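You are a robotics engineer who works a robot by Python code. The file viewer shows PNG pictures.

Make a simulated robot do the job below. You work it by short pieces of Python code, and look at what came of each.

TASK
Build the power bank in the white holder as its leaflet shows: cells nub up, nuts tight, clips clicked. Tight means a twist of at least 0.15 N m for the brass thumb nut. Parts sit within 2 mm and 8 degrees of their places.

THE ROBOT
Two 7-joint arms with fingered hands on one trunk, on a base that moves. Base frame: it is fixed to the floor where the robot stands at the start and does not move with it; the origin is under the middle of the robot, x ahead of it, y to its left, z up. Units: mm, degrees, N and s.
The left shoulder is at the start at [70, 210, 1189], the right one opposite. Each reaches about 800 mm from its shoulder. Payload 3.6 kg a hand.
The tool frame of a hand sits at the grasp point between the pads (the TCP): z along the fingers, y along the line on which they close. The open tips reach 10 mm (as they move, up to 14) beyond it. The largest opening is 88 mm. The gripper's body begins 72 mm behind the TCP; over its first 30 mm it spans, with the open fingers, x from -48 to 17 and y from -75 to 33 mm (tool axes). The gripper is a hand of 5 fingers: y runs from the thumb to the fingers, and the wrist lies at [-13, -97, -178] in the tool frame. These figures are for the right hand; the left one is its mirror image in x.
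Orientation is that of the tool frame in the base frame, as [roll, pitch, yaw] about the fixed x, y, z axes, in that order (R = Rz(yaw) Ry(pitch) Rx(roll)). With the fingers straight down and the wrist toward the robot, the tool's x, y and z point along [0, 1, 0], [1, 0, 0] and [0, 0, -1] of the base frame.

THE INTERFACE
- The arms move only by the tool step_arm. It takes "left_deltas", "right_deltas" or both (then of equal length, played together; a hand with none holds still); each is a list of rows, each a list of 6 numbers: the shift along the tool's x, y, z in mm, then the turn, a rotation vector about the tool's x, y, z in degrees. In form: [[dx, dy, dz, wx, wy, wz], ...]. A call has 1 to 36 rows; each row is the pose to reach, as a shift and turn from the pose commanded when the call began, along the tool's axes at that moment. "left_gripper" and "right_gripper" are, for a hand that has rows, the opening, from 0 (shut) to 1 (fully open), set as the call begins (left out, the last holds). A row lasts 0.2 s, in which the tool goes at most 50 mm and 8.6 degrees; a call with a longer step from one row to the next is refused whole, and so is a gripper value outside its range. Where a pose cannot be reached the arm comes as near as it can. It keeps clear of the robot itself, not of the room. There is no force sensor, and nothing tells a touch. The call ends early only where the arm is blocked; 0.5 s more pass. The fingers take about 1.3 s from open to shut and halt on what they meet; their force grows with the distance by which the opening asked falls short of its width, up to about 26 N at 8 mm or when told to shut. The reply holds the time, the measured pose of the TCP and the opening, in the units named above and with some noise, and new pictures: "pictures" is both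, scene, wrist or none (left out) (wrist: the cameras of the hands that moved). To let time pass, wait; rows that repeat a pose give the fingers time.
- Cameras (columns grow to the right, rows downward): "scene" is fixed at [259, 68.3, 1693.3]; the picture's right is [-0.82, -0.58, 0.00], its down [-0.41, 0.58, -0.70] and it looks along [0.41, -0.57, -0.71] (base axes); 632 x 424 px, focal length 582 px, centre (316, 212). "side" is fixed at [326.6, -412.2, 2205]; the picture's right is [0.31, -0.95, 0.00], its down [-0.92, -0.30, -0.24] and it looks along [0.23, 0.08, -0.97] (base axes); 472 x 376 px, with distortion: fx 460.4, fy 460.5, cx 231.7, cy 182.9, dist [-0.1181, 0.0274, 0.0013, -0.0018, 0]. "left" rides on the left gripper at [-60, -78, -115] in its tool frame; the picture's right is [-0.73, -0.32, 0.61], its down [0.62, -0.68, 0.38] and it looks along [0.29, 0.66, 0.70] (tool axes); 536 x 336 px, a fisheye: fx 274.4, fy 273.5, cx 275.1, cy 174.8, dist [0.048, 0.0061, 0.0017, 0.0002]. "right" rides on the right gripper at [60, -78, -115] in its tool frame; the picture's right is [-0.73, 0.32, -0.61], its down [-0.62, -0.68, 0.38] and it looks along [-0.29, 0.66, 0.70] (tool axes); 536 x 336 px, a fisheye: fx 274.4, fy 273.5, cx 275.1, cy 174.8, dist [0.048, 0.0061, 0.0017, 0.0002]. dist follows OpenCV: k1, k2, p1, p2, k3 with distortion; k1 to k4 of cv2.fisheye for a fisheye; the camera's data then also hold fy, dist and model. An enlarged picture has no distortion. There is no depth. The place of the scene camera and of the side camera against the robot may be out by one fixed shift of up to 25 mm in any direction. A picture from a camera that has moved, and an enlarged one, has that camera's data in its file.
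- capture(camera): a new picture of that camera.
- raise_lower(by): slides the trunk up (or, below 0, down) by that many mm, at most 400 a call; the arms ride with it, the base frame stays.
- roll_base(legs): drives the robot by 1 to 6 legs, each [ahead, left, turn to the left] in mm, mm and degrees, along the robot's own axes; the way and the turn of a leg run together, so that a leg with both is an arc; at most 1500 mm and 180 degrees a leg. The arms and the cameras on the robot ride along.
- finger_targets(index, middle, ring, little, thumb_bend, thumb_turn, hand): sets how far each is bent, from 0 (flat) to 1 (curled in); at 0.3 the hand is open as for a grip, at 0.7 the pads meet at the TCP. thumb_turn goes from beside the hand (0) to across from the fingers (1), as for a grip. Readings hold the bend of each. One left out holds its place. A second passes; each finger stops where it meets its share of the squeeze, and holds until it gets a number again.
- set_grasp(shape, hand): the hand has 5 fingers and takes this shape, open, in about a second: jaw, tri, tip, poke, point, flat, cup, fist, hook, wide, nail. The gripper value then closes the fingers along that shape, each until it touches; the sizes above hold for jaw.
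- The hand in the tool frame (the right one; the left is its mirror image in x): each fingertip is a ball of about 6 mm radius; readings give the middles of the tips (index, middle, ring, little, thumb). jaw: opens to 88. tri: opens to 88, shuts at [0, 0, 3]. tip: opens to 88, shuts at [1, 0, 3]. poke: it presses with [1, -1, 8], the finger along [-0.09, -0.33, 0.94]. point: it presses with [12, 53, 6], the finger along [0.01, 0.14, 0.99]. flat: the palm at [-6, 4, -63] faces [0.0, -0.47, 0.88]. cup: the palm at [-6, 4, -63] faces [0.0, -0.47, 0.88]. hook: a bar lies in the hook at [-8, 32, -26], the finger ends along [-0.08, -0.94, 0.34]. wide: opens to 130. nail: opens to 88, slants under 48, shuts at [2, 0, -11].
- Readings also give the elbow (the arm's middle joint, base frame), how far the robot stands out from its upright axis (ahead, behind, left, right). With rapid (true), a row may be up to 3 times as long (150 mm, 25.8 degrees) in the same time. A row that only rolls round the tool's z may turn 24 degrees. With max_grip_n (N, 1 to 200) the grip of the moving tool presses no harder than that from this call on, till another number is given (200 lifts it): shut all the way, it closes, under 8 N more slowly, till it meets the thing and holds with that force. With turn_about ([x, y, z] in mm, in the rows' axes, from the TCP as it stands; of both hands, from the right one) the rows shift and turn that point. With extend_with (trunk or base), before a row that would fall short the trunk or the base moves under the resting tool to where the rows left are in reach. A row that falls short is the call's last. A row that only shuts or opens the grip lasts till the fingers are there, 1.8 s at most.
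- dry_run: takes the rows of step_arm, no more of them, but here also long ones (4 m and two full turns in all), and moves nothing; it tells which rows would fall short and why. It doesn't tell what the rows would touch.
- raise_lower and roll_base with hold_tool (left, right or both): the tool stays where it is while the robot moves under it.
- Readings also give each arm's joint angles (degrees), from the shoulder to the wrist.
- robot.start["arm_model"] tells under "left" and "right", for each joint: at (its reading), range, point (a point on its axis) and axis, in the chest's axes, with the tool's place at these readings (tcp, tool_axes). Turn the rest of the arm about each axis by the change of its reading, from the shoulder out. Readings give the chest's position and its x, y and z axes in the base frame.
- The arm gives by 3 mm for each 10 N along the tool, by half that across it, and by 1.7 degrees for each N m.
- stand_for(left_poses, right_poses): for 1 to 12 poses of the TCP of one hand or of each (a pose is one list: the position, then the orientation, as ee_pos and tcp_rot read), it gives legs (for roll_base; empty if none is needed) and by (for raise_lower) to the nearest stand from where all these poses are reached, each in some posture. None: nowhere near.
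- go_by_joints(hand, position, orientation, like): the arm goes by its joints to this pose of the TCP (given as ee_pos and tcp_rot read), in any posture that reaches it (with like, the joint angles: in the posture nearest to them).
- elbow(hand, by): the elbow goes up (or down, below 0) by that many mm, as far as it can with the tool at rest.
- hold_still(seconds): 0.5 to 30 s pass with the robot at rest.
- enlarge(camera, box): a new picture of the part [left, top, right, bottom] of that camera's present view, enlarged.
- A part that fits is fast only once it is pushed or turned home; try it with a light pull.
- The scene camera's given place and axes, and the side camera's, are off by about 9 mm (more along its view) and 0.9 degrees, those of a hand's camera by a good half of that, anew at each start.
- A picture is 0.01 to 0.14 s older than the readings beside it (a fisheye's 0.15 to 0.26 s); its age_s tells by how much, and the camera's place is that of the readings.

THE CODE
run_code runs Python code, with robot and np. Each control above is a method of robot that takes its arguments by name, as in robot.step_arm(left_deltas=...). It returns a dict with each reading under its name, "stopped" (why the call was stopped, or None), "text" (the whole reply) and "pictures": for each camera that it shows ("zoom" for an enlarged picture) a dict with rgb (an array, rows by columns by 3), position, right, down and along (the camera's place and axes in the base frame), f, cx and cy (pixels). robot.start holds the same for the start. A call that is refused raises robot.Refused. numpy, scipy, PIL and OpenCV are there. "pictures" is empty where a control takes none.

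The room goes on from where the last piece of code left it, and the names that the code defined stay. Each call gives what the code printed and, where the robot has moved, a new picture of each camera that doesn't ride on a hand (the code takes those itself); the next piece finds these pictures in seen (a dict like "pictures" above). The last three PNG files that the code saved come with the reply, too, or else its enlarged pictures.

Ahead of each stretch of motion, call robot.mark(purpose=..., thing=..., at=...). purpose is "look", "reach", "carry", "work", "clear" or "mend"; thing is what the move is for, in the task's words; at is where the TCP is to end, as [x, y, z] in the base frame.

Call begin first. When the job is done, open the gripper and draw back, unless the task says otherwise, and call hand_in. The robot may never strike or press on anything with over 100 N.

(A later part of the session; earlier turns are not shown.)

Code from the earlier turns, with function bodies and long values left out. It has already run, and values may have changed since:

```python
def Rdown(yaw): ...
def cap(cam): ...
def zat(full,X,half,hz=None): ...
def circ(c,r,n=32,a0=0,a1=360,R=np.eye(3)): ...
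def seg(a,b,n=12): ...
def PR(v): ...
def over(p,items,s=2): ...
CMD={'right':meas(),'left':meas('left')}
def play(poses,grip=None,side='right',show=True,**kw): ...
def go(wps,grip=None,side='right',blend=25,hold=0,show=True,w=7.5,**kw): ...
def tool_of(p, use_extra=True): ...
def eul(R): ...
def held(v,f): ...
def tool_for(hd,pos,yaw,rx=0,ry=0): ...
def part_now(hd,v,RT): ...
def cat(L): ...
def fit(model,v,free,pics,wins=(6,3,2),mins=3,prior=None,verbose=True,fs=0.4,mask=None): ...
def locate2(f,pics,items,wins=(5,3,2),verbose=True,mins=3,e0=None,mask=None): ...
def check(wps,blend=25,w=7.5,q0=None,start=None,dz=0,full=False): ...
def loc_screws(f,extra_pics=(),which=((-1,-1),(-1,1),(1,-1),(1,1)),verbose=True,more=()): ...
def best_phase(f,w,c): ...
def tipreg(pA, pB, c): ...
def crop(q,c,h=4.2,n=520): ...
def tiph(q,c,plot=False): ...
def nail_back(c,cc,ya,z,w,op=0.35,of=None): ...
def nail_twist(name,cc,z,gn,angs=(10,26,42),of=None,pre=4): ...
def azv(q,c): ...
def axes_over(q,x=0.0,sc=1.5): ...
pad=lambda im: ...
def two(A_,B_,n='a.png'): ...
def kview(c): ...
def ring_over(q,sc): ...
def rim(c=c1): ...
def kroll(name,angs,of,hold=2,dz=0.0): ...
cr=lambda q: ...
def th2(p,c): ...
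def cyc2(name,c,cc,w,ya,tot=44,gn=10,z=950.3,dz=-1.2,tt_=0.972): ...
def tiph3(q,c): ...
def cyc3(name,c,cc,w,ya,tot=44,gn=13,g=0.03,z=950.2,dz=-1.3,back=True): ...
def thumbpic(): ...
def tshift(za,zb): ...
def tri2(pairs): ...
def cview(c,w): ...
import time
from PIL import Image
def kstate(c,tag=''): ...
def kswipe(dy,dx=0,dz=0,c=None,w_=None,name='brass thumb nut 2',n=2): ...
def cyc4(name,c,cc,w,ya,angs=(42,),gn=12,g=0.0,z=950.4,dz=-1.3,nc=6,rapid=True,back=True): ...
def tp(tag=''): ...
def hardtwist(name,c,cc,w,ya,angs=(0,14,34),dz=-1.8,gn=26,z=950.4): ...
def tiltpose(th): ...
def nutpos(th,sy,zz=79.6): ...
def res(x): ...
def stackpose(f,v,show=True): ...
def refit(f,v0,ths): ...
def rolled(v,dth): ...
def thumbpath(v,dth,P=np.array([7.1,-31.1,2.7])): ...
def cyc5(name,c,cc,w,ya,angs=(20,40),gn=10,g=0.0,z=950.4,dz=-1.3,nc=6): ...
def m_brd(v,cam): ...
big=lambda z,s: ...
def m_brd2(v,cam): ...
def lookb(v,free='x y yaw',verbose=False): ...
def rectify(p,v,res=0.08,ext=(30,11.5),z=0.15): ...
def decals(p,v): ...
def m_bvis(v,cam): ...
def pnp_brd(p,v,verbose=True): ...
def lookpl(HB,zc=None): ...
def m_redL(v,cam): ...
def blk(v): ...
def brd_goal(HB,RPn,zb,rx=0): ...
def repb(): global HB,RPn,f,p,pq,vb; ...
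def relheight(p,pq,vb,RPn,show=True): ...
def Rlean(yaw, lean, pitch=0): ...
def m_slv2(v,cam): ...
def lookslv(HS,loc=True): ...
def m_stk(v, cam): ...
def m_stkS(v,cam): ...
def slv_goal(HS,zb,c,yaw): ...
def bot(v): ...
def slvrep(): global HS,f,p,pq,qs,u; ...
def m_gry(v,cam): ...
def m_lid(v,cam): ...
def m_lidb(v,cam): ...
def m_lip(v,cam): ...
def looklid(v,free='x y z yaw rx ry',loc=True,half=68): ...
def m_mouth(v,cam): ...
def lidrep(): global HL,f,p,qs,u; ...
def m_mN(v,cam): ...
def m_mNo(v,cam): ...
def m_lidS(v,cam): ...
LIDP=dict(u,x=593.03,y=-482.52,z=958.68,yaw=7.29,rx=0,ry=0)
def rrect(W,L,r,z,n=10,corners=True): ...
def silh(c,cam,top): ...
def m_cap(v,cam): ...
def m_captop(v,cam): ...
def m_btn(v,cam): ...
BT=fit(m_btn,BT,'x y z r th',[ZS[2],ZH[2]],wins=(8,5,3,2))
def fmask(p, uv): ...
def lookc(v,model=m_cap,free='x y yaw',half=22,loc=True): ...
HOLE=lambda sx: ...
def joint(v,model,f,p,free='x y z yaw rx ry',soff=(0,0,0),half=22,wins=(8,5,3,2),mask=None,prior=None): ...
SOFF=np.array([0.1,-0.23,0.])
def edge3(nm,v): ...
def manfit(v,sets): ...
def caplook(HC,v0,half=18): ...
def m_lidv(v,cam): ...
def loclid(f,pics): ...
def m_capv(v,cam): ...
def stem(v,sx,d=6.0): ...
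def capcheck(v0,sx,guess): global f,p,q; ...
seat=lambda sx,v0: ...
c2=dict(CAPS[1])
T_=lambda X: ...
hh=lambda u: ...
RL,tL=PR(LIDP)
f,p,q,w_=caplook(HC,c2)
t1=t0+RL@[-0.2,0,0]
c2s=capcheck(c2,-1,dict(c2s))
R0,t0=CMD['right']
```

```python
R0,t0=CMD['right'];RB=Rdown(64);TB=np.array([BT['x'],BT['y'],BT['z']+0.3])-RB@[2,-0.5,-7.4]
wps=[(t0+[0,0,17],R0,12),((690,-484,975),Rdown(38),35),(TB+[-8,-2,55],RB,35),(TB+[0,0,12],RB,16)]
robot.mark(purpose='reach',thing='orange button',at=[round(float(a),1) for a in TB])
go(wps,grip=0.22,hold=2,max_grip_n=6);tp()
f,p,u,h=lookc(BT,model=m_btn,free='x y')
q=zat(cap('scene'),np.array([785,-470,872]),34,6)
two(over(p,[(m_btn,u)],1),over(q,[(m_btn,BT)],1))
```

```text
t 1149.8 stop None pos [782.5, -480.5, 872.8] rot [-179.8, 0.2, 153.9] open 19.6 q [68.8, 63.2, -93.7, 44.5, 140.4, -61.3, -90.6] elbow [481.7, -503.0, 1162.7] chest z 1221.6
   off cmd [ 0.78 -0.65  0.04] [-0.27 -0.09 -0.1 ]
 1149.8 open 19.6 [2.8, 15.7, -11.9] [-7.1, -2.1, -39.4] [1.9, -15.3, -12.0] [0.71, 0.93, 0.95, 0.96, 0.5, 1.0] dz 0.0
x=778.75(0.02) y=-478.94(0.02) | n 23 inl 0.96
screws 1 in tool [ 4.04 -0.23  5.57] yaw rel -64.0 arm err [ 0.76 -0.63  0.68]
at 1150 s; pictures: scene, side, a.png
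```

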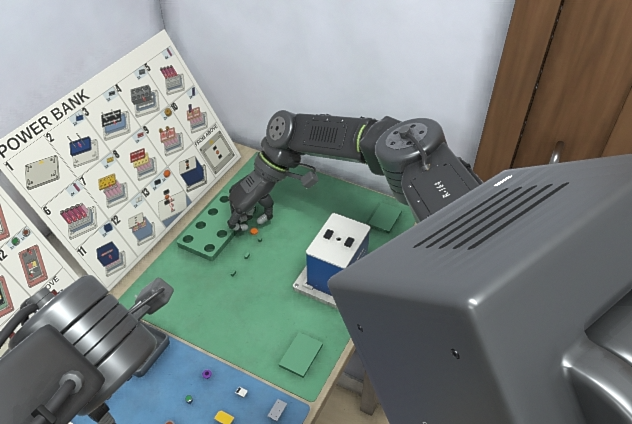

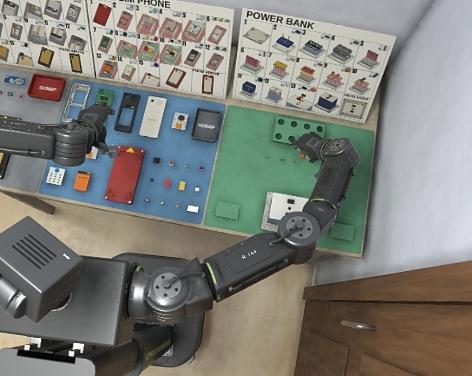

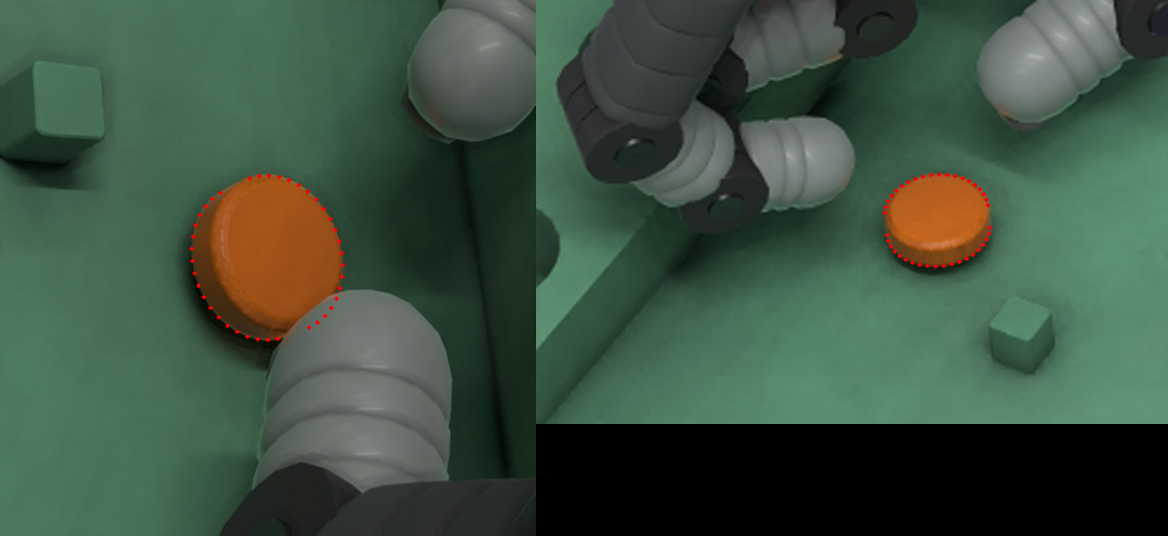

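```python
R0,t0=CMD['right'];t1=t0+R0@[1.7,0.3,0]+[0,0,-12.3]
play([(R0,t0+R0@[1.7,0.3,0]+[0,0,-6]),(R0,t1+[0,0,2]),(R0,t1),(R0,t1),(R0,t1)]);tp()
f,p,u,h=lookc(BT,model=m_btn,free='x y',half=20)
q=zat(cap('scene'),np.array([780,-478,870]),22,6)
Image.fromarray(over(p,[(m_btn,u)],2)).save('a.png');Image.fromarray(over(q,[(m_btn,BT)],2)).save('b.png')
```

```text
t 1151.0 stop None pos [782.1, -479.5, 860.9] rot [-179.8, 0.2, 153.9] open 19.6 q [66.8, 61.9, -92.9, 42.6, 141.2, -60.9, -92.2] elbow [487.7, -499.5, 1155.1] chest z 1221.6
   off cmd [ 1.78 -0.67  0.44] [-0.27 -0.09 -0.1 ]
 1151.0 open 19.6 [2.8, 15.7, -11.9] [-7.1, -2.1, -39.4] [1.9, -15.3, -12.0] [0.71, 0.93, 0.95, 0.96, 0.5, 1.0] dz 0.4
x=779.28(0.01) y=-478.83(0.02) | n 30 inl 0.83
screws 1 in tool [ 2.33 -0.79 -6.89] yaw rel -64.0 arm err [ 1.4  -0.35  0.51]
at 1151 s; pictures: scene, side, a.png, b.png
```

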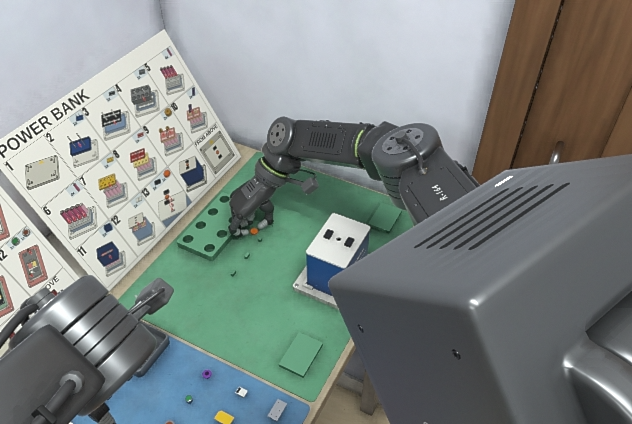

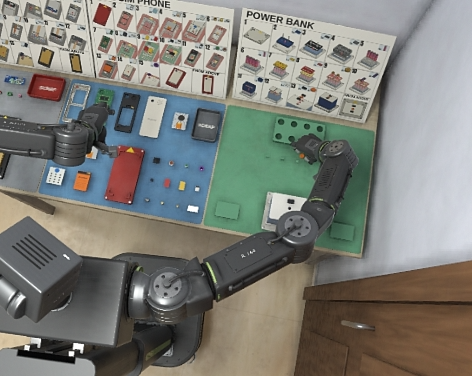

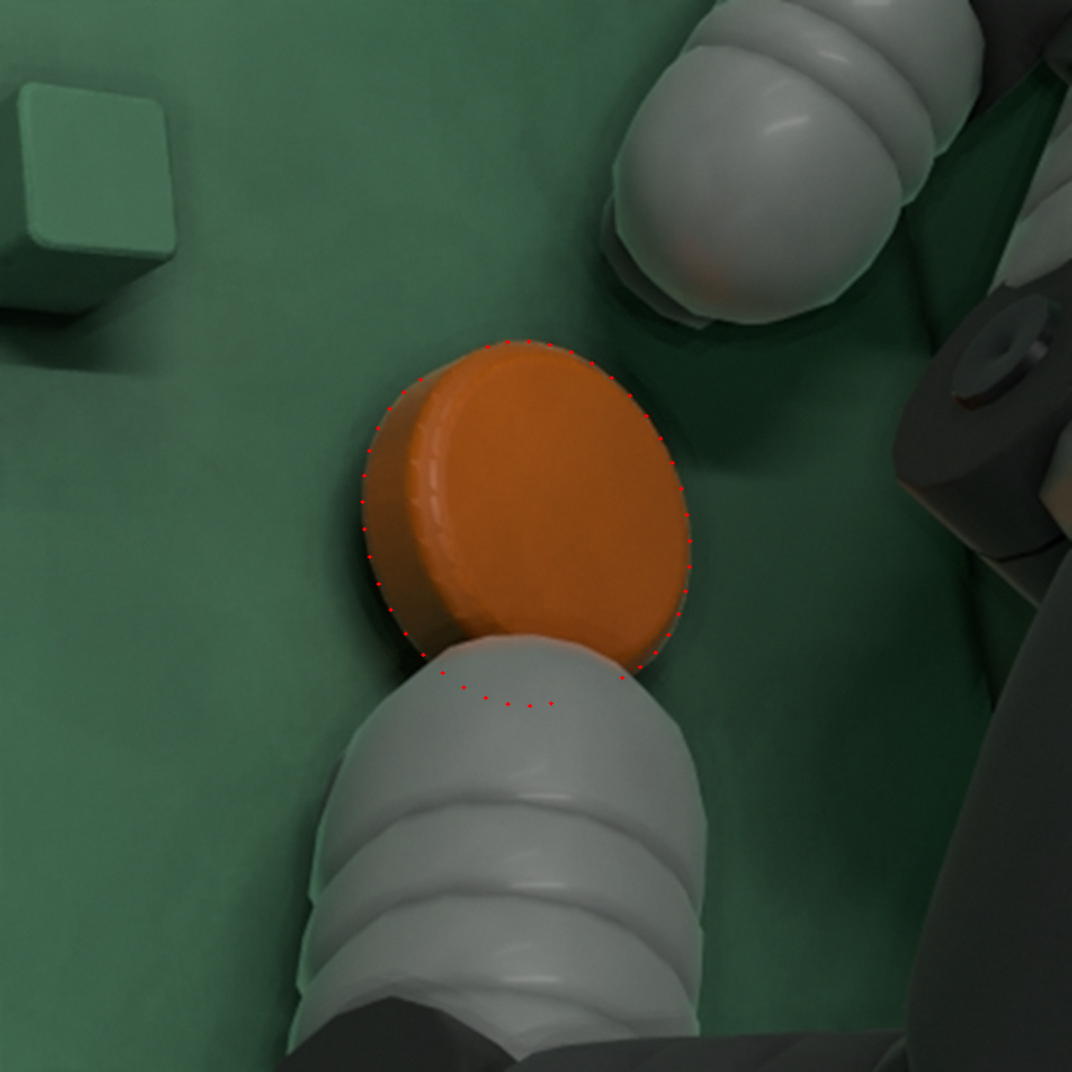

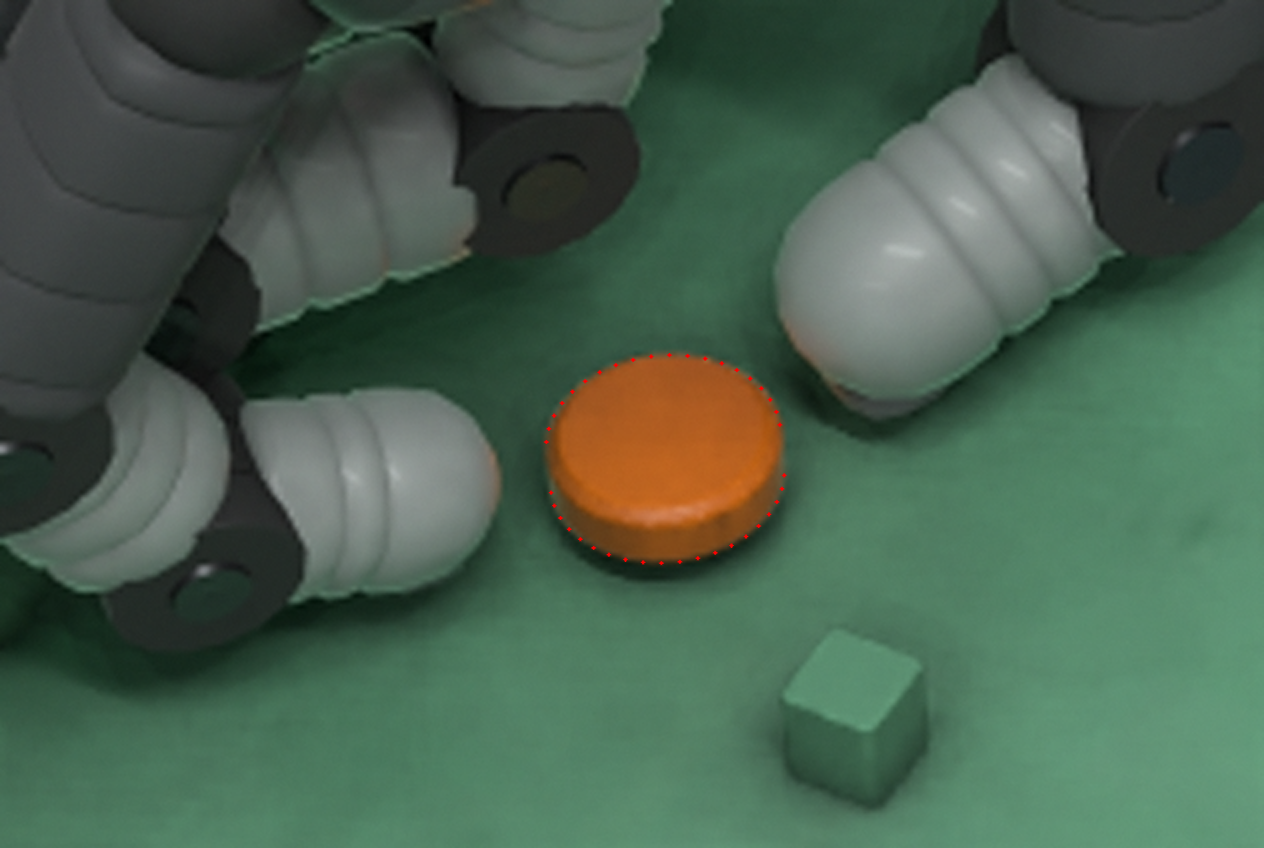

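```python
Rt,tt=tool_of(f);PT={}
for nm,a,b in [('index',(758,183),(396,490)),('thumb',(513,828),(892,282)),('btn',(555,503),(666,432))]:
    X,e=tri2([(p,hh(a)),(q,hh(b))]);PT[nm]=X;print(nm,X.round(2),T_(X),e)
```

```text
index [ 787.25 -464.44  872.05] [  1.5  15.6 -11.2] [0.04, 0.04]
thumb [ 772.76 -493.17  873.47] [  1.9 -16.6 -12.4] [0.15, 0.15]
btn [ 778.75 -478.98  869.11] [ 2.7 -1.2 -8.1] [0.32, 0.32]
at 1151 s; pictures: none, as the robot has not moved
```

```python
R0,t0=CMD['right'];t1=t0+R0@[0.7,-0.6,0]+[0,0,-0.6]
play([(R0,t1)]*6,grip=0,max_grip_n=6);tp()
time.sleep(0.3);f=cap('right');loc_screws(f,verbose=False);c=np.array([BT['x'],BT['y'],BT['z']-2]);p=zat(f,c,20,7);p['extra']=f['extra'];q=zat(cap('scene'),c,22,7)
two(over(p,[],1),over(q,[(m_btn,BT)],1))
```

```text
t 1152.7 stop None pos [781.5, -480.6, 860.8] rot [-179.8, 0.2, 153.9] open 8.4 q [66.8, 62.1, -92.9, 42.9, 141.2, -60.7, -92.0] elbow [486.7, -499.8, 1154.3] chest z 1221.6
   off cmd [ 2.07 -1.54  0.94] [-0.27 -0.09 -0.1 ]
 1152.7 open 8.4 [2.9, 8.6, -10.9] [-7.4, -2.9, -48.1] [1.9, -12.1, -12.4] [0.74, 1.0, 1.0, 1.0, 0.5, 1.0] dz 0.9
at 1153 s; pictures: scene, side, a.png
```

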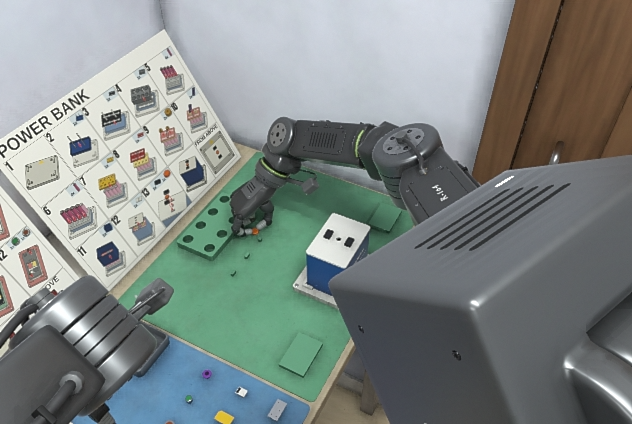

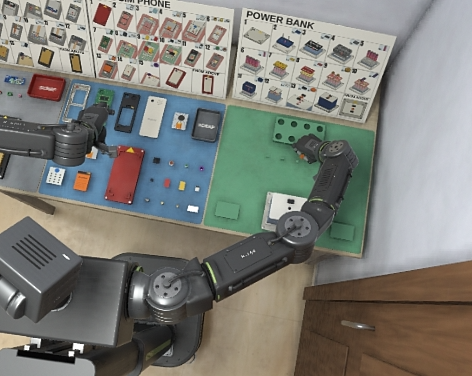

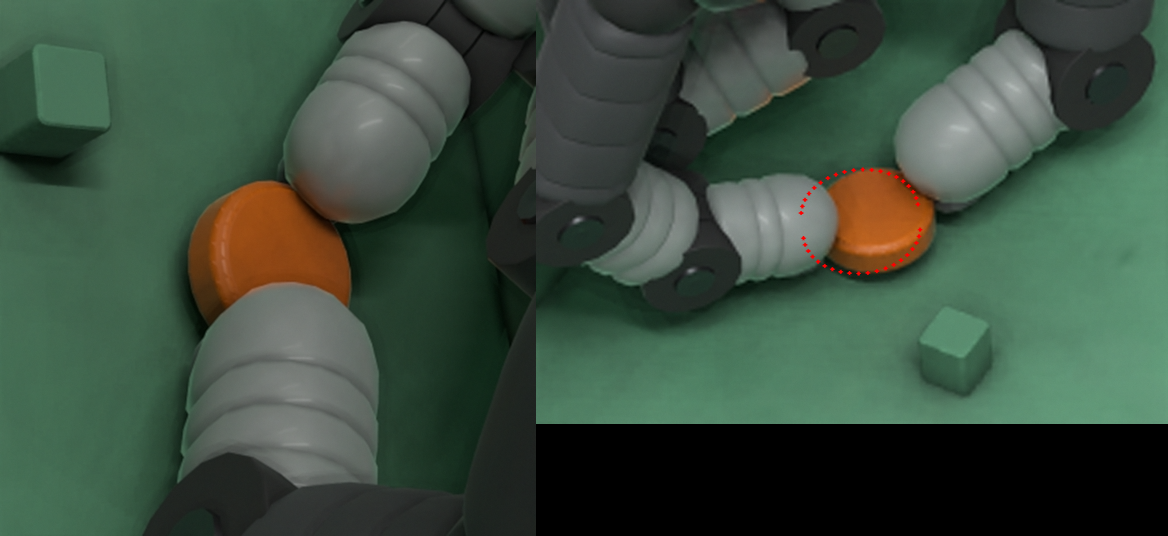

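```python
R0,t0=CMD['right']
robot.mark(purpose='carry',thing='orange button',at=[594,-483,957])
play([(R0,t0+[0,0,d]) for d in (5,13,21,29,29)]);tp()
HB=(Rdown(0).T,np.array([2.0,-2.0,-7.0]))
f,p,q,w_=caplook(HB,BT)
Image.fromarray(over(p,[(m_btn,w_)],2)).save('a.png');Image.fromarray(over(q,[(m_btn,w_)],2)).save('b.png')
```

```text
t 1154.0 stop None pos [781.4, -480.5, 889.3] rot [-179.7, 0.3, 153.9] open 8.1 q [70.3, 65.5, -92.8, 48.4, 137.7, -61.4, -87.6] elbow [477.7, -510.9, 1168.2] chest z 1221.6
   off cmd [ 1.97 -1.44  0.44] [-0.4  -0.14 -0.1 ]
 1154.0 open 8.1 [3.2, 9.5, -10.0] [-7.0, -2.1, -48.9] [1.9, -12.1, -12.4] [0.74, 1.0, 1.0, 1.0, 0.5, 1.0] dz 0.4
screws 1 arm err [ 1.74 -1.35 -0.68] expected {'x': np.float64(778.49), 'y': np.float64(-481.27), 'z': np.float64(895.18), 'rx': np.float64(-0.29), 'ry': np.float64(0.34), 'yaw': np.float64(63.89)}
at 1154 s; pictures: scene, side, a.png, b.png
```

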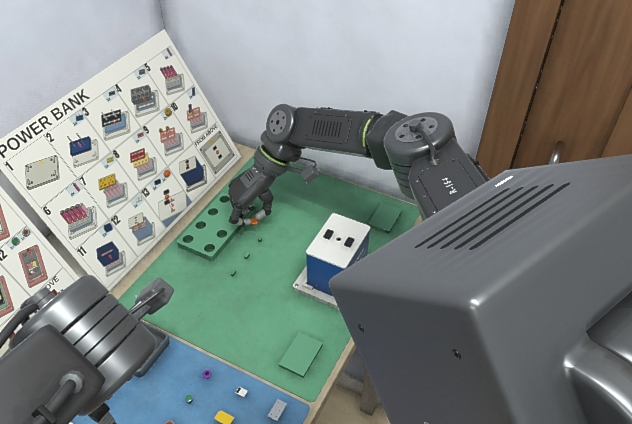

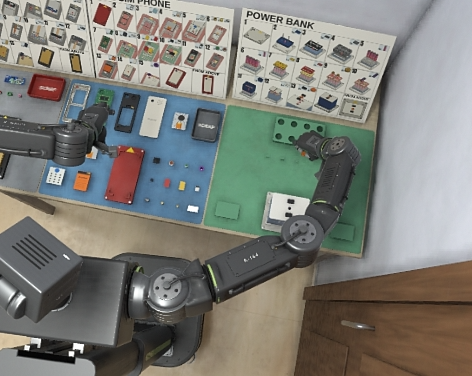

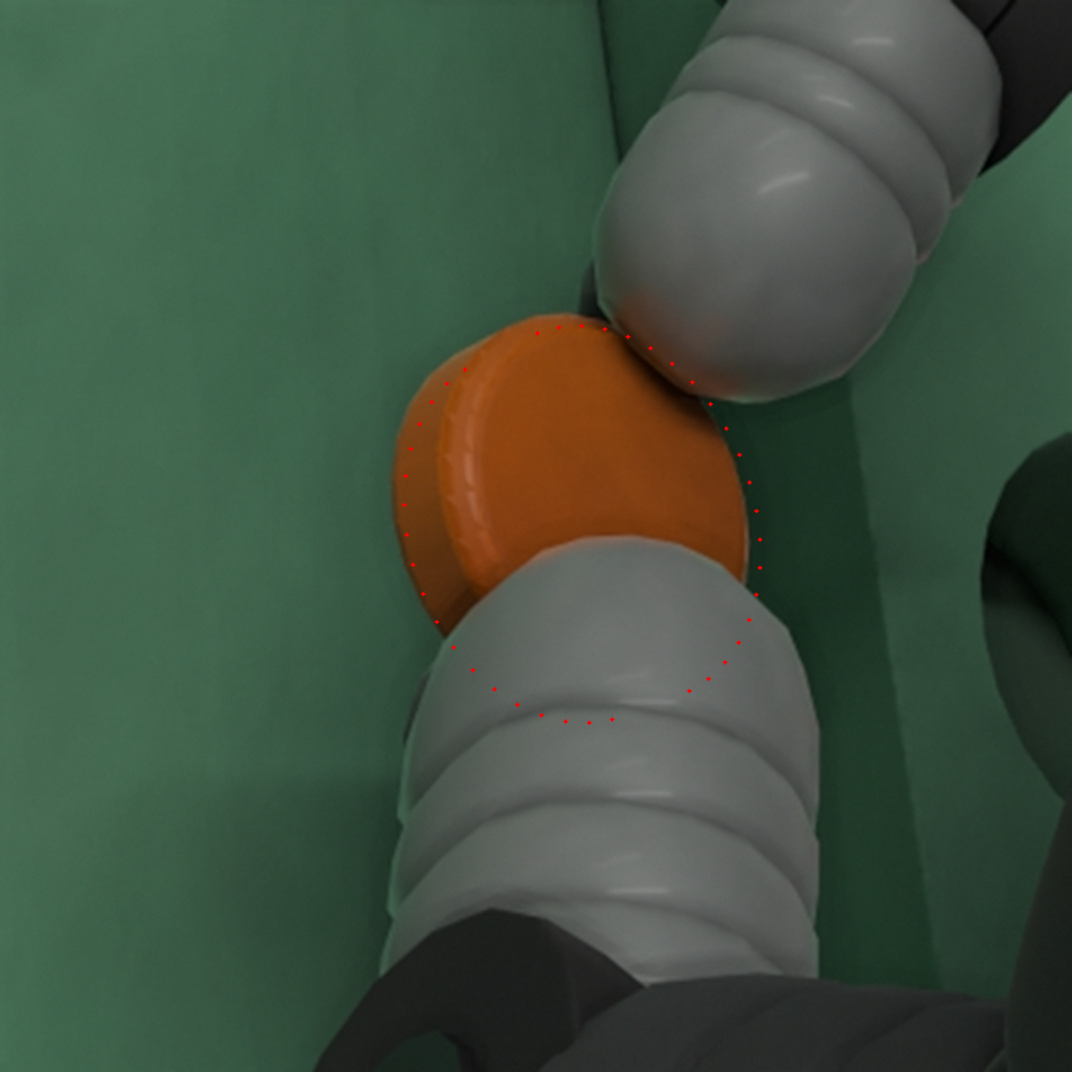

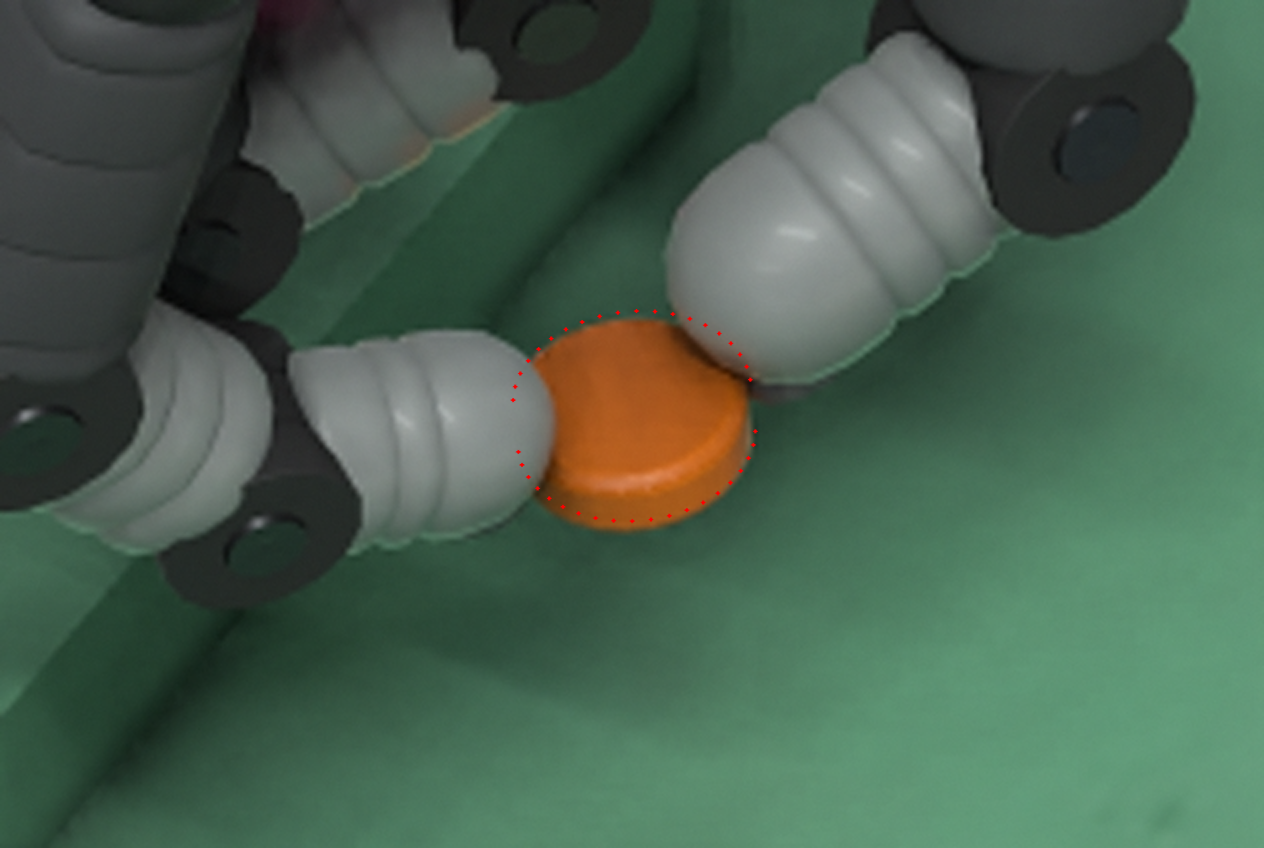

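```python
HB=(Rdown(0).T,np.array([2.6,-1.8,-7.0]));R0,t0=CMD['right']
th_,Rh=tool_for(HB,HOLE(0)+[0,0,12.5],68,0,0);print(th_,eul(Rh))
wps=[((745,-480,965),R0,30),((670,-482,992),Rh,32),(th_+[8,0,18],Rh,28),(th_,Rh,10)]
Q=check(wps)
go(wps,hold=3);tp()
f,p,q,w_=caplook(HB,BT)
pl_=zat(f,PR(LIDP)[1],60,3);pl_['extra']=f['extra']
Image.fromarray(over(p,[(m_btn,w_)],2)).save('a.png');Image.fromarray(over(q,[(m_btn,w_)],2)).save('b.png');Image.fromarray(over(pl_,[(m_lid,LIDP)],2)).save('c.png')
```

```text
[ 596.11 -481.83  964.18] [180.   0. 158.]
rows 11 min|q6| 58 max step 8 margin 16 err 0.0 end q [ 80. 106. -97. 102. 127. -58. -76.] elbow [ 292. -588. 1228.]
t 1156.8 stop None pos [598.3, -482.1, 964.4] rot [179.8, 0.1, 157.7] open 7.8 q [79.6, 105.8, -96.6, 102.4, 126.7, -58.1, -75.3] elbow [289.3, -589.5, 1226.6] chest z 1220.7
   off cmd [ 2.19 -0.27  0.22] [ 0.15 -0.17 -0.3 ]
 1156.8 open 7.8 [2.8, 7.7, -9.4] [-7.0, -2.1, -48.9] [2.4, -13.2, -12.9] [0.74, 1.0, 1.0, 1.0, 0.5, 1.0] dz 0.2
screws 2 arm err [ 0.81 -0.53 -0.77] expected {'x': np.float64(593.84), 'y': np.float64(-483.03), 'z': np.float64(970.41), 'rx': np.float64(-0.03), 'ry': np.float64(-0.06), 'yaw': np.float64(67.68)}
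at 1157 s; pictures: scene, side, a.png, b.png, c.png
```

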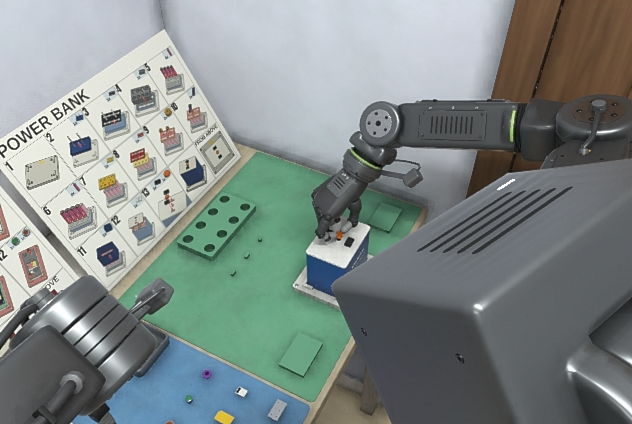

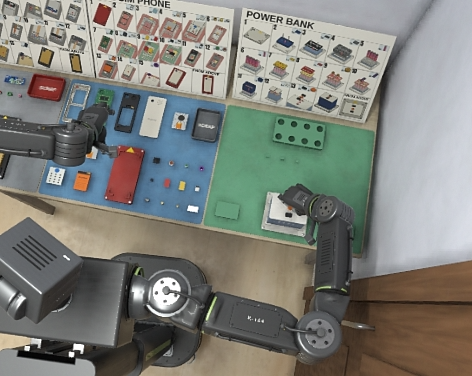

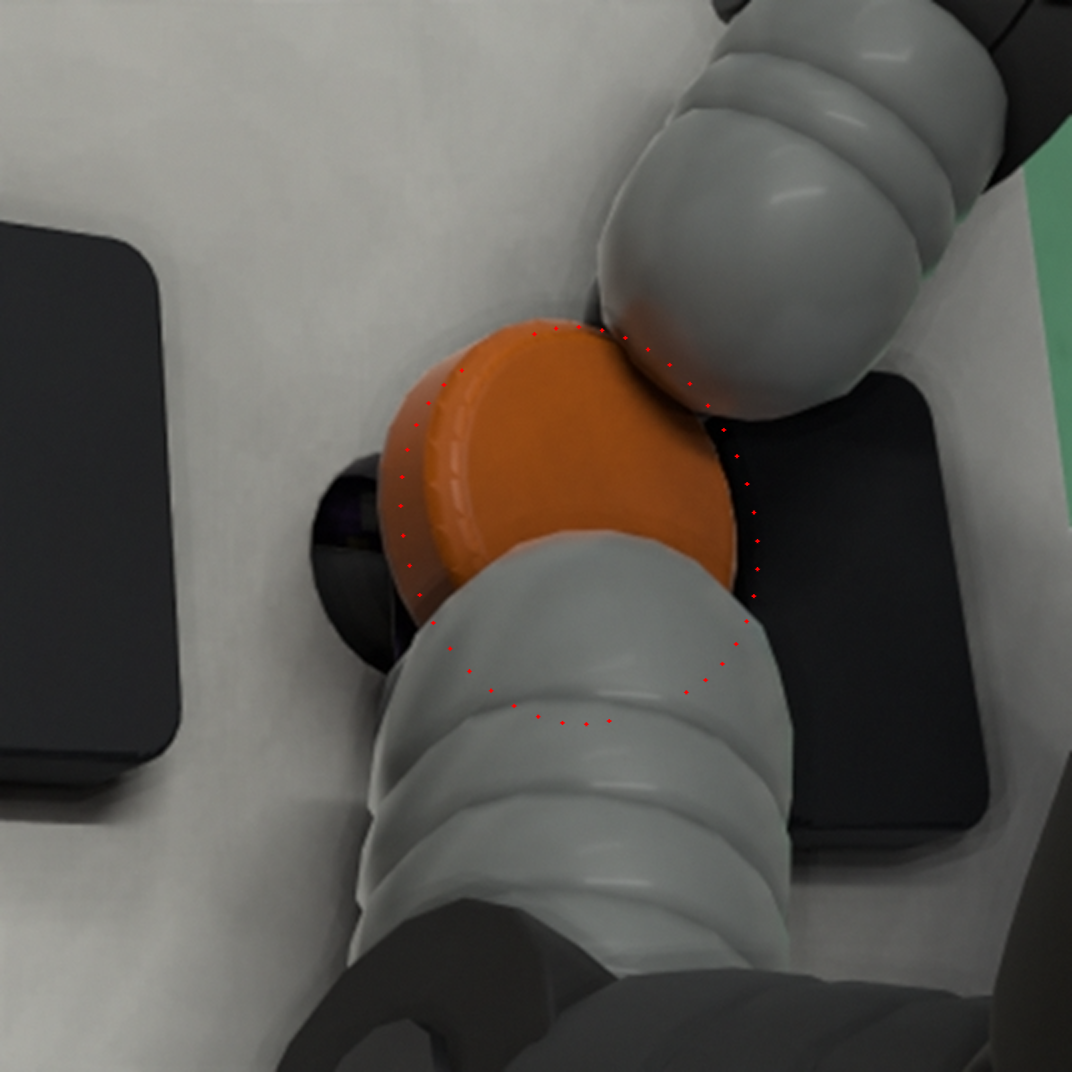

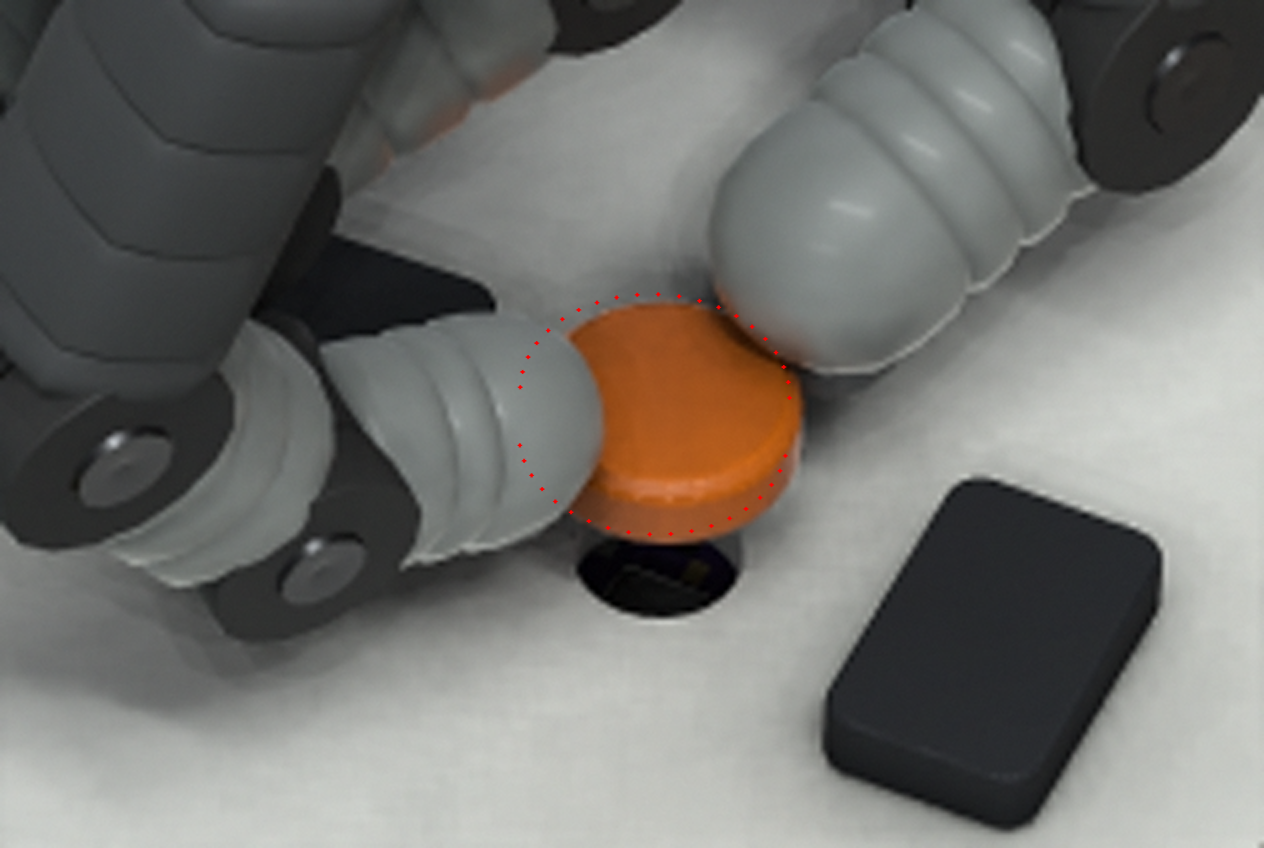

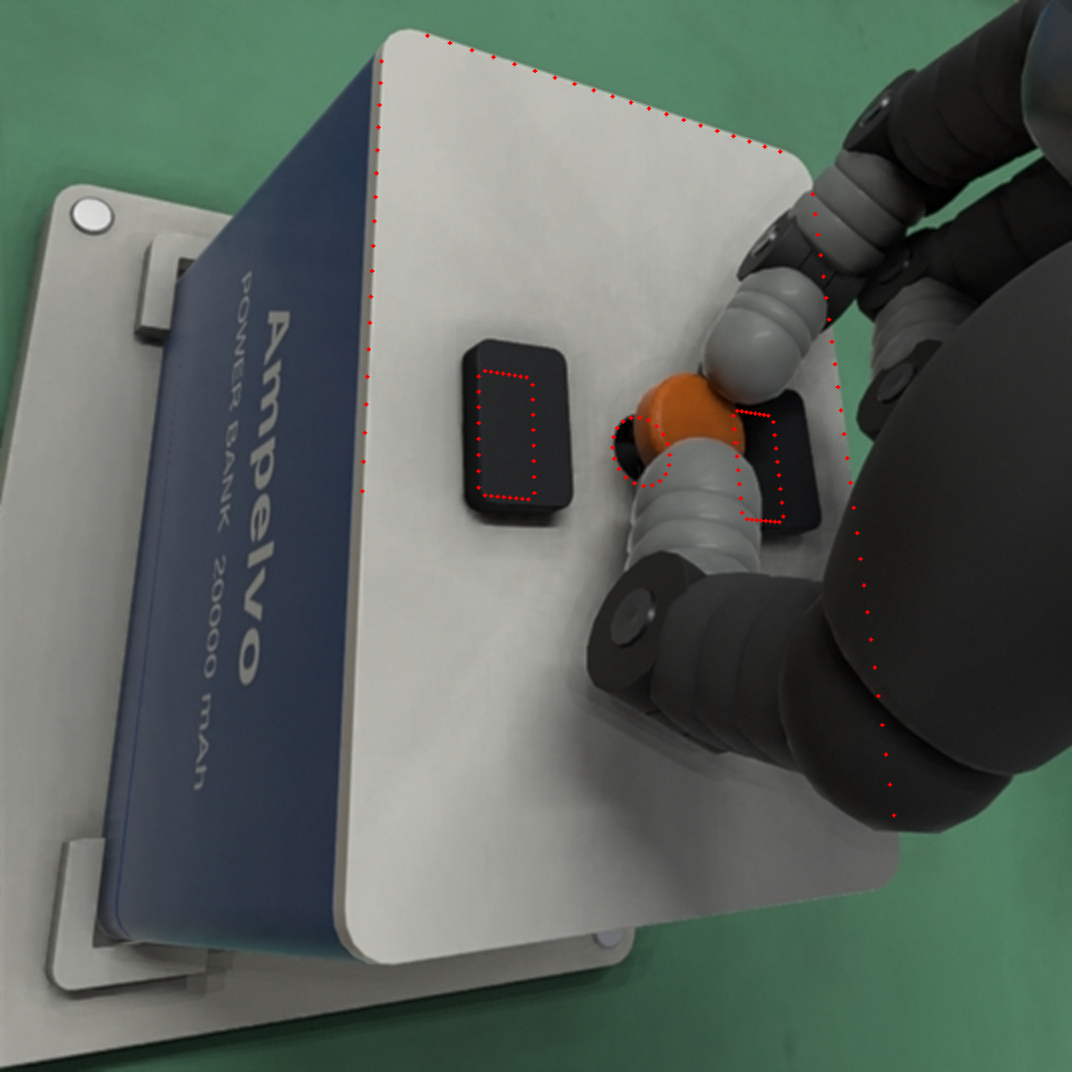

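```python
def m_lidb(v,cam):
    w,l=v['W']/2,v['L']/2
    return cat([seg((w,2,0),(w,12,0),8),seg((w-6,l,0),(-w+6,l,0),20),seg((-w,l-6,0),(-w,-l+6,0),36),seg((w-8,-l,0),(-w+8,-l,0),6)])
def m_btnv(v,cam):
    # only the arcs to the left and right of the pinch line (free of the fingers)
    X,T,P_=cat([circ((0,0,0),v['r'],60)]);fr=((cam[:2]-X[:,:2])*X[:,:2]).sum(1);cs=fr/np.linalg.norm(cam[:2])/v['r'];X=X.copy();X[:,2]=np.where(fr>0,-v['th'],0);sc=np.linalg.norm(cam)>400
    a=np.degrees(np.arctan2(X[:,1],X[:,0]))%360
    ok=((a>30)&(a<150)|(a>240)&(a<290)) if sc else ((a>10)&(a<135)|(a>275)&(a<310))
    ok&=np.abs(cs)>0.12
    return (X+(PR(v)[0].T@SOFF if sc else 0))[ok],T[ok],P_[ok]
def btnlook(guess=None):
    global f,p,q,pl_
    f,p,q,w_=caplook(HB,BT);pl_=zat(f,PR(LIDP)[1],60,3);pl_['extra']=f['extra'];locate2(f,[pl_],[(m_lidb,LIDP)],wins=(5,3,2),e0=f['extra']);p['extra']=f['extra']
    w_=part_now(HB,BT,tool_of(f))
    if guess: w_.update(guess)
    u=fit(m_btnv,w_,'x y z',[p,q],wins=(12,8,5,3,2));u2=fit(m_btnv,u,'x y z rx ry',[p,q],wins=(3,2))
    for a in (u,u2): print('rel hole top',stem(a,0,0).round(2),'stem',stem(a,0,5.5).round(2),'in tool',held(a,f)[1].round(2))
    print('arm err',(tool_of(f)[1]-CMD['right'][1]).round(2))
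    ho=PR(LIDP)[1]+np.c_[4.35*np.cos(np.linspace(0,6.28,30)),4.35*np.sin(np.linspace(0,6.28,30)),np.zeros(30)]
    two(over(p,[(m_btnv,u2),ho],1),over(q,[(m_btnv,u2),ho+SOFF],1));return u,u2
b1,b2=btnlook()
```

```text
screws 2 arm err [ 0.82 -0.51 -0.79] expected {'x': np.float64(593.84), 'y': np.float64(-483.02), 'z': np.float64(970.39), 'rx': np.float64(-0.03), 'ry': np.float64(-0.06), 'yaw': np.float64(67.68)}
located n 70 inl 0.99 tool [ 596.98 -482.53  963.09] [179.98  -0.08 157.68] vs reading [-1.32 -0.43 -1.31]
x=593.15(0.03) y=-483.10(0.02) z=969.79(0.03) | n 48 inl 0.71
x=593.12(0.03) y=-483.12(0.02) z=969.79(0.04) rx=-0.18(0.24) ry=-0.03(0.51) | n 48 inl 0.73
rel hole top [ 0.05 -0.59 11.11] stem [ 0.04 -0.58  5.61] in tool [ 3.33 -1.98 -6.69]
rel hole top [ 0.02 -0.6  11.11] stem [ 0.03 -0.61  5.61] in tool [ 3.35 -2.   -6.7 ]
arm err [ 0.86 -0.71 -1.09]
at 1157 s; pictures: a.png
```

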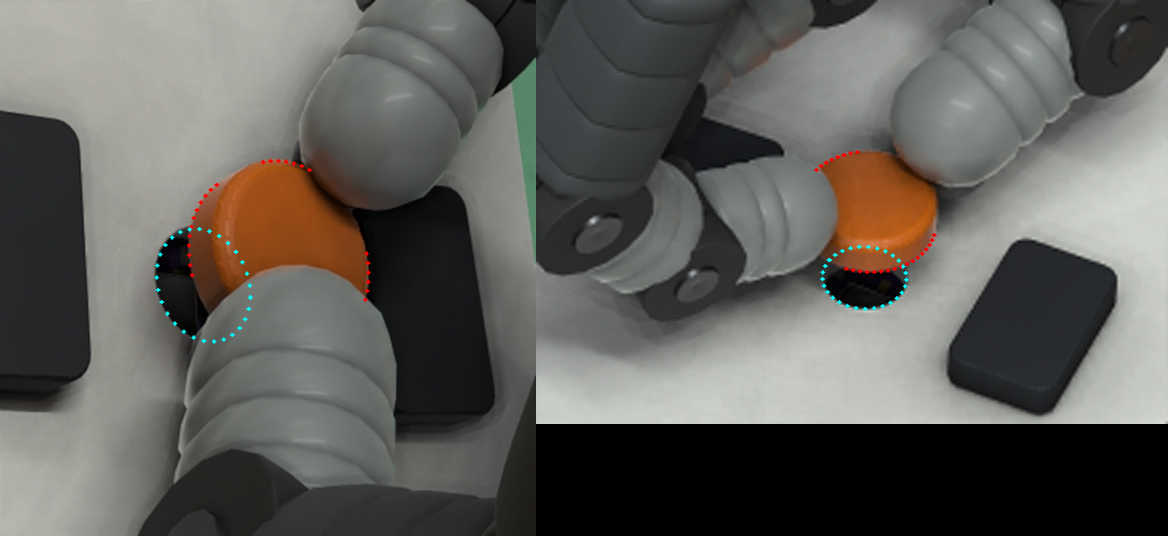

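```python
HB=held(b1,f);R0,t0=CMD['right'];t1=t0+RL@[0,0.6,0]+[0,0,-4.4]
play([(R0,t0+RL@[0,0.6,0]+[0,0,-2.5]),(R0,t1),(R0,t1),(R0,t1)]);tp()
b1,b2=btnlook()
```

```text
t 1157.7 stop None pos [598.2, -482.8, 960.3] rot [179.8, 0.1, 157.7] open 7.8 q [79.4, 105.6, -97.1, 102.2, 126.9, -57.4, -75.8] elbow [289.6, -591.6, 1228.0] chest z 1220.7
   off cmd [ 2.16 -1.57  0.52] [ 0.15 -0.17 -0.3 ]
 1157.7 open 7.8 [2.8, 7.7, -9.4] [-7.0, -2.1, -48.9] [2.4, -13.2, -12.9] [0.74, 1.0, 1.0, 1.0, 0.5, 1.0] dz 0.5
screws 2 arm err [ 0.98 -0.84 -0.13] expected {'x': np.float64(593.18), 'y': np.float64(-482.65), 'z': np.float64(966.34), 'rx': np.float64(0.01), 'ry': np.float64(-0.13), 'yaw': np.float64(67.73)}
located n 69 inl 0.94 tool [ 597.05 -482.11  959.41] [179.89  -0.04 157.73] vs reading [-1.15  0.69 -0.89]
x=593.24(0.03) y=-482.60(0.02) z=966.07(0.03) | n 48 inl 0.67
x=593.35(0.03) y=-482.64(0.02) z=965.88(0.04) rx=0.37(0.26) ry=-2.23(0.57) | n 47 inl 0.74
rel hole top [ 0.2  -0.1   7.39] stem [ 0.2  -0.09  1.89] in tool [ 3.34 -1.88 -6.66]
rel hole top [ 0.31 -0.17  7.2 ] stem [0.38 0.04 1.7 ] in tool [ 3.22 -1.88 -6.47]
arm err [ 1.01 -0.88 -0.37]
at 1158 s; pictures: scene, side, a.png
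```

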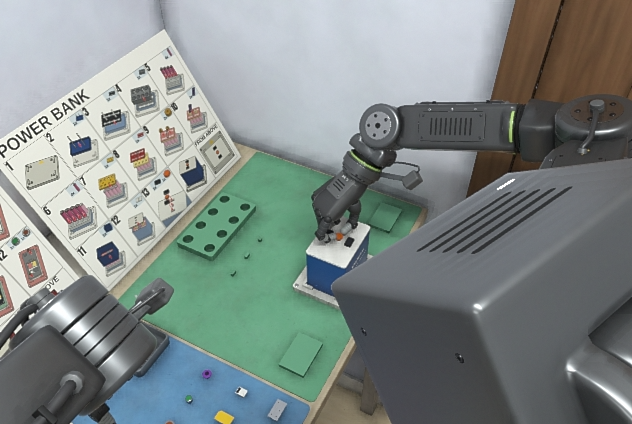

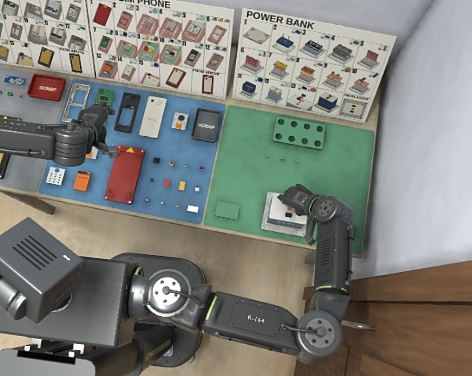

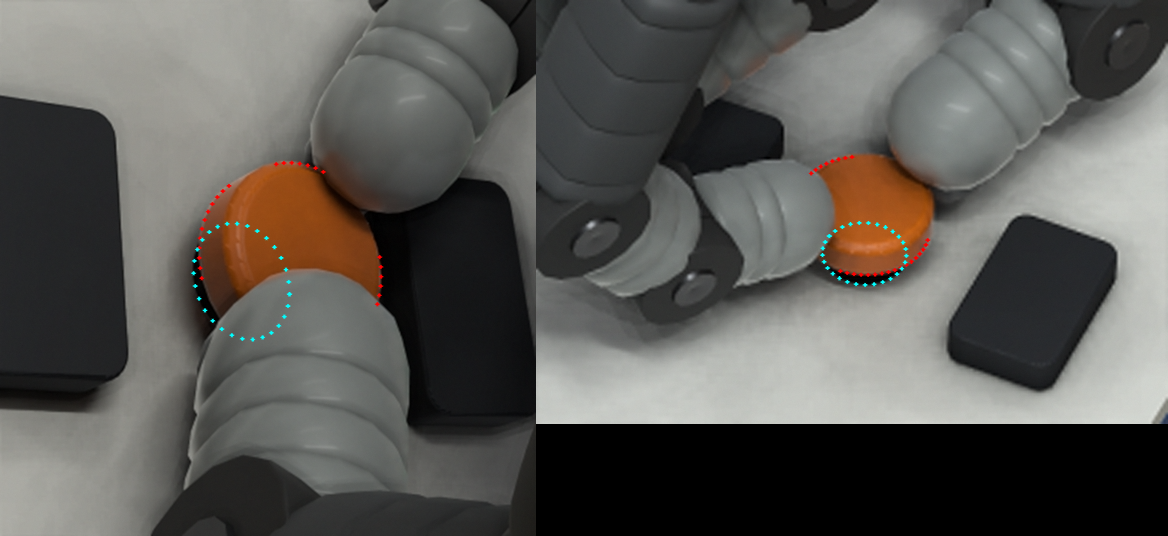

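```python
HB=held(b1,f);R0,t0=CMD['right'];t1=t0+RL@[-0.25,0.05,0]
robot.mark(purpose='work',thing='orange button: press into the middle hole',at=[597,-482,955])
play([(R0,t1+[0,0,-d]) for d in (1.5,3,4.5,5,5,5)]);tp()
b1,b2=btnlook(dict(z=963.2))
```

```text
t 1159.0 stop None pos [596.5, -480.9, 956.1] rot [179.8, 0.2, 157.7] open 8.5 q [79.2, 105.4, -97.6, 102.0, 127.1, -56.9, -76.3] elbow [289.6, -588.5, 1227.8] chest z 1220.5
   off cmd [0.72 0.31 1.32] [ 0.11 -0.26 -0.3 ]
 1159.0 open 8.5 [3.3, 7.4, -10.8] [-7.0, -2.1, -48.9] [2.1, -12.7, -12.1] [0.74, 1.0, 1.0, 1.0, 0.5, 1.0] dz 1.3
screws 2 arm err [ 0.58 -0.57  1.71] expected {'x': np.float64(592.54), 'y': np.float64(-482.26), 'z': np.float64(963.14), 'rx': np.float64(-0.14), 'ry': np.float64(-0.08), 'yaw': np.float64(67.71)}
located n 66 inl 0.97 tool [ 596.46 -481.98  956.2 ] [179.96   0.09 157.68] vs reading [-0.04 -1.08  0.1 ]
x=593.31(0.03) y=-482.58(0.02) z=962.74(0.04) | n 44 inl 0.59
Traceback (most recent call last):
  File "code462", line 4, in <module>
    b1,b2=btnlook(dict(z=963.2))
          ~~~~~~~^^^^^^^^^^^^^^^
  File "code460", line 16, in btnlook
    u=fit(m_btnv,w_,'x y z',[p,q],wins=(12,8,5,3,2));u2=fit(m_btnv,u,'x y z rx ry',[p,q],wins=(3,2))
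                                                        ~~~^^^^^^^^^^^^^^^^^^^^^^^^^^^^^^^^^^^^^^^^^
  File "code32", line 41, in fit
    s=least_squares(res,np.zeros(len(free)),max_nfev=30)
  File "code32", line 37, in res
    w=dict(v);w.update(zip(free,xs+x));o=[((proj(p,wm(model,w,p)[0],RT)-e)*n).sum(1)[ok] for p,e,n,ok,RT in D]
                                            ~~~~~~~~~~~~~~~~~~~~~~~~~~~^~
ValueError: operands could not be broadcast together with shapes (24,2) (25,2)
at 1159 s; pictures: scene, side, 4637_zoom.png, 4639_zoom.png, 4640_zoom.png
```

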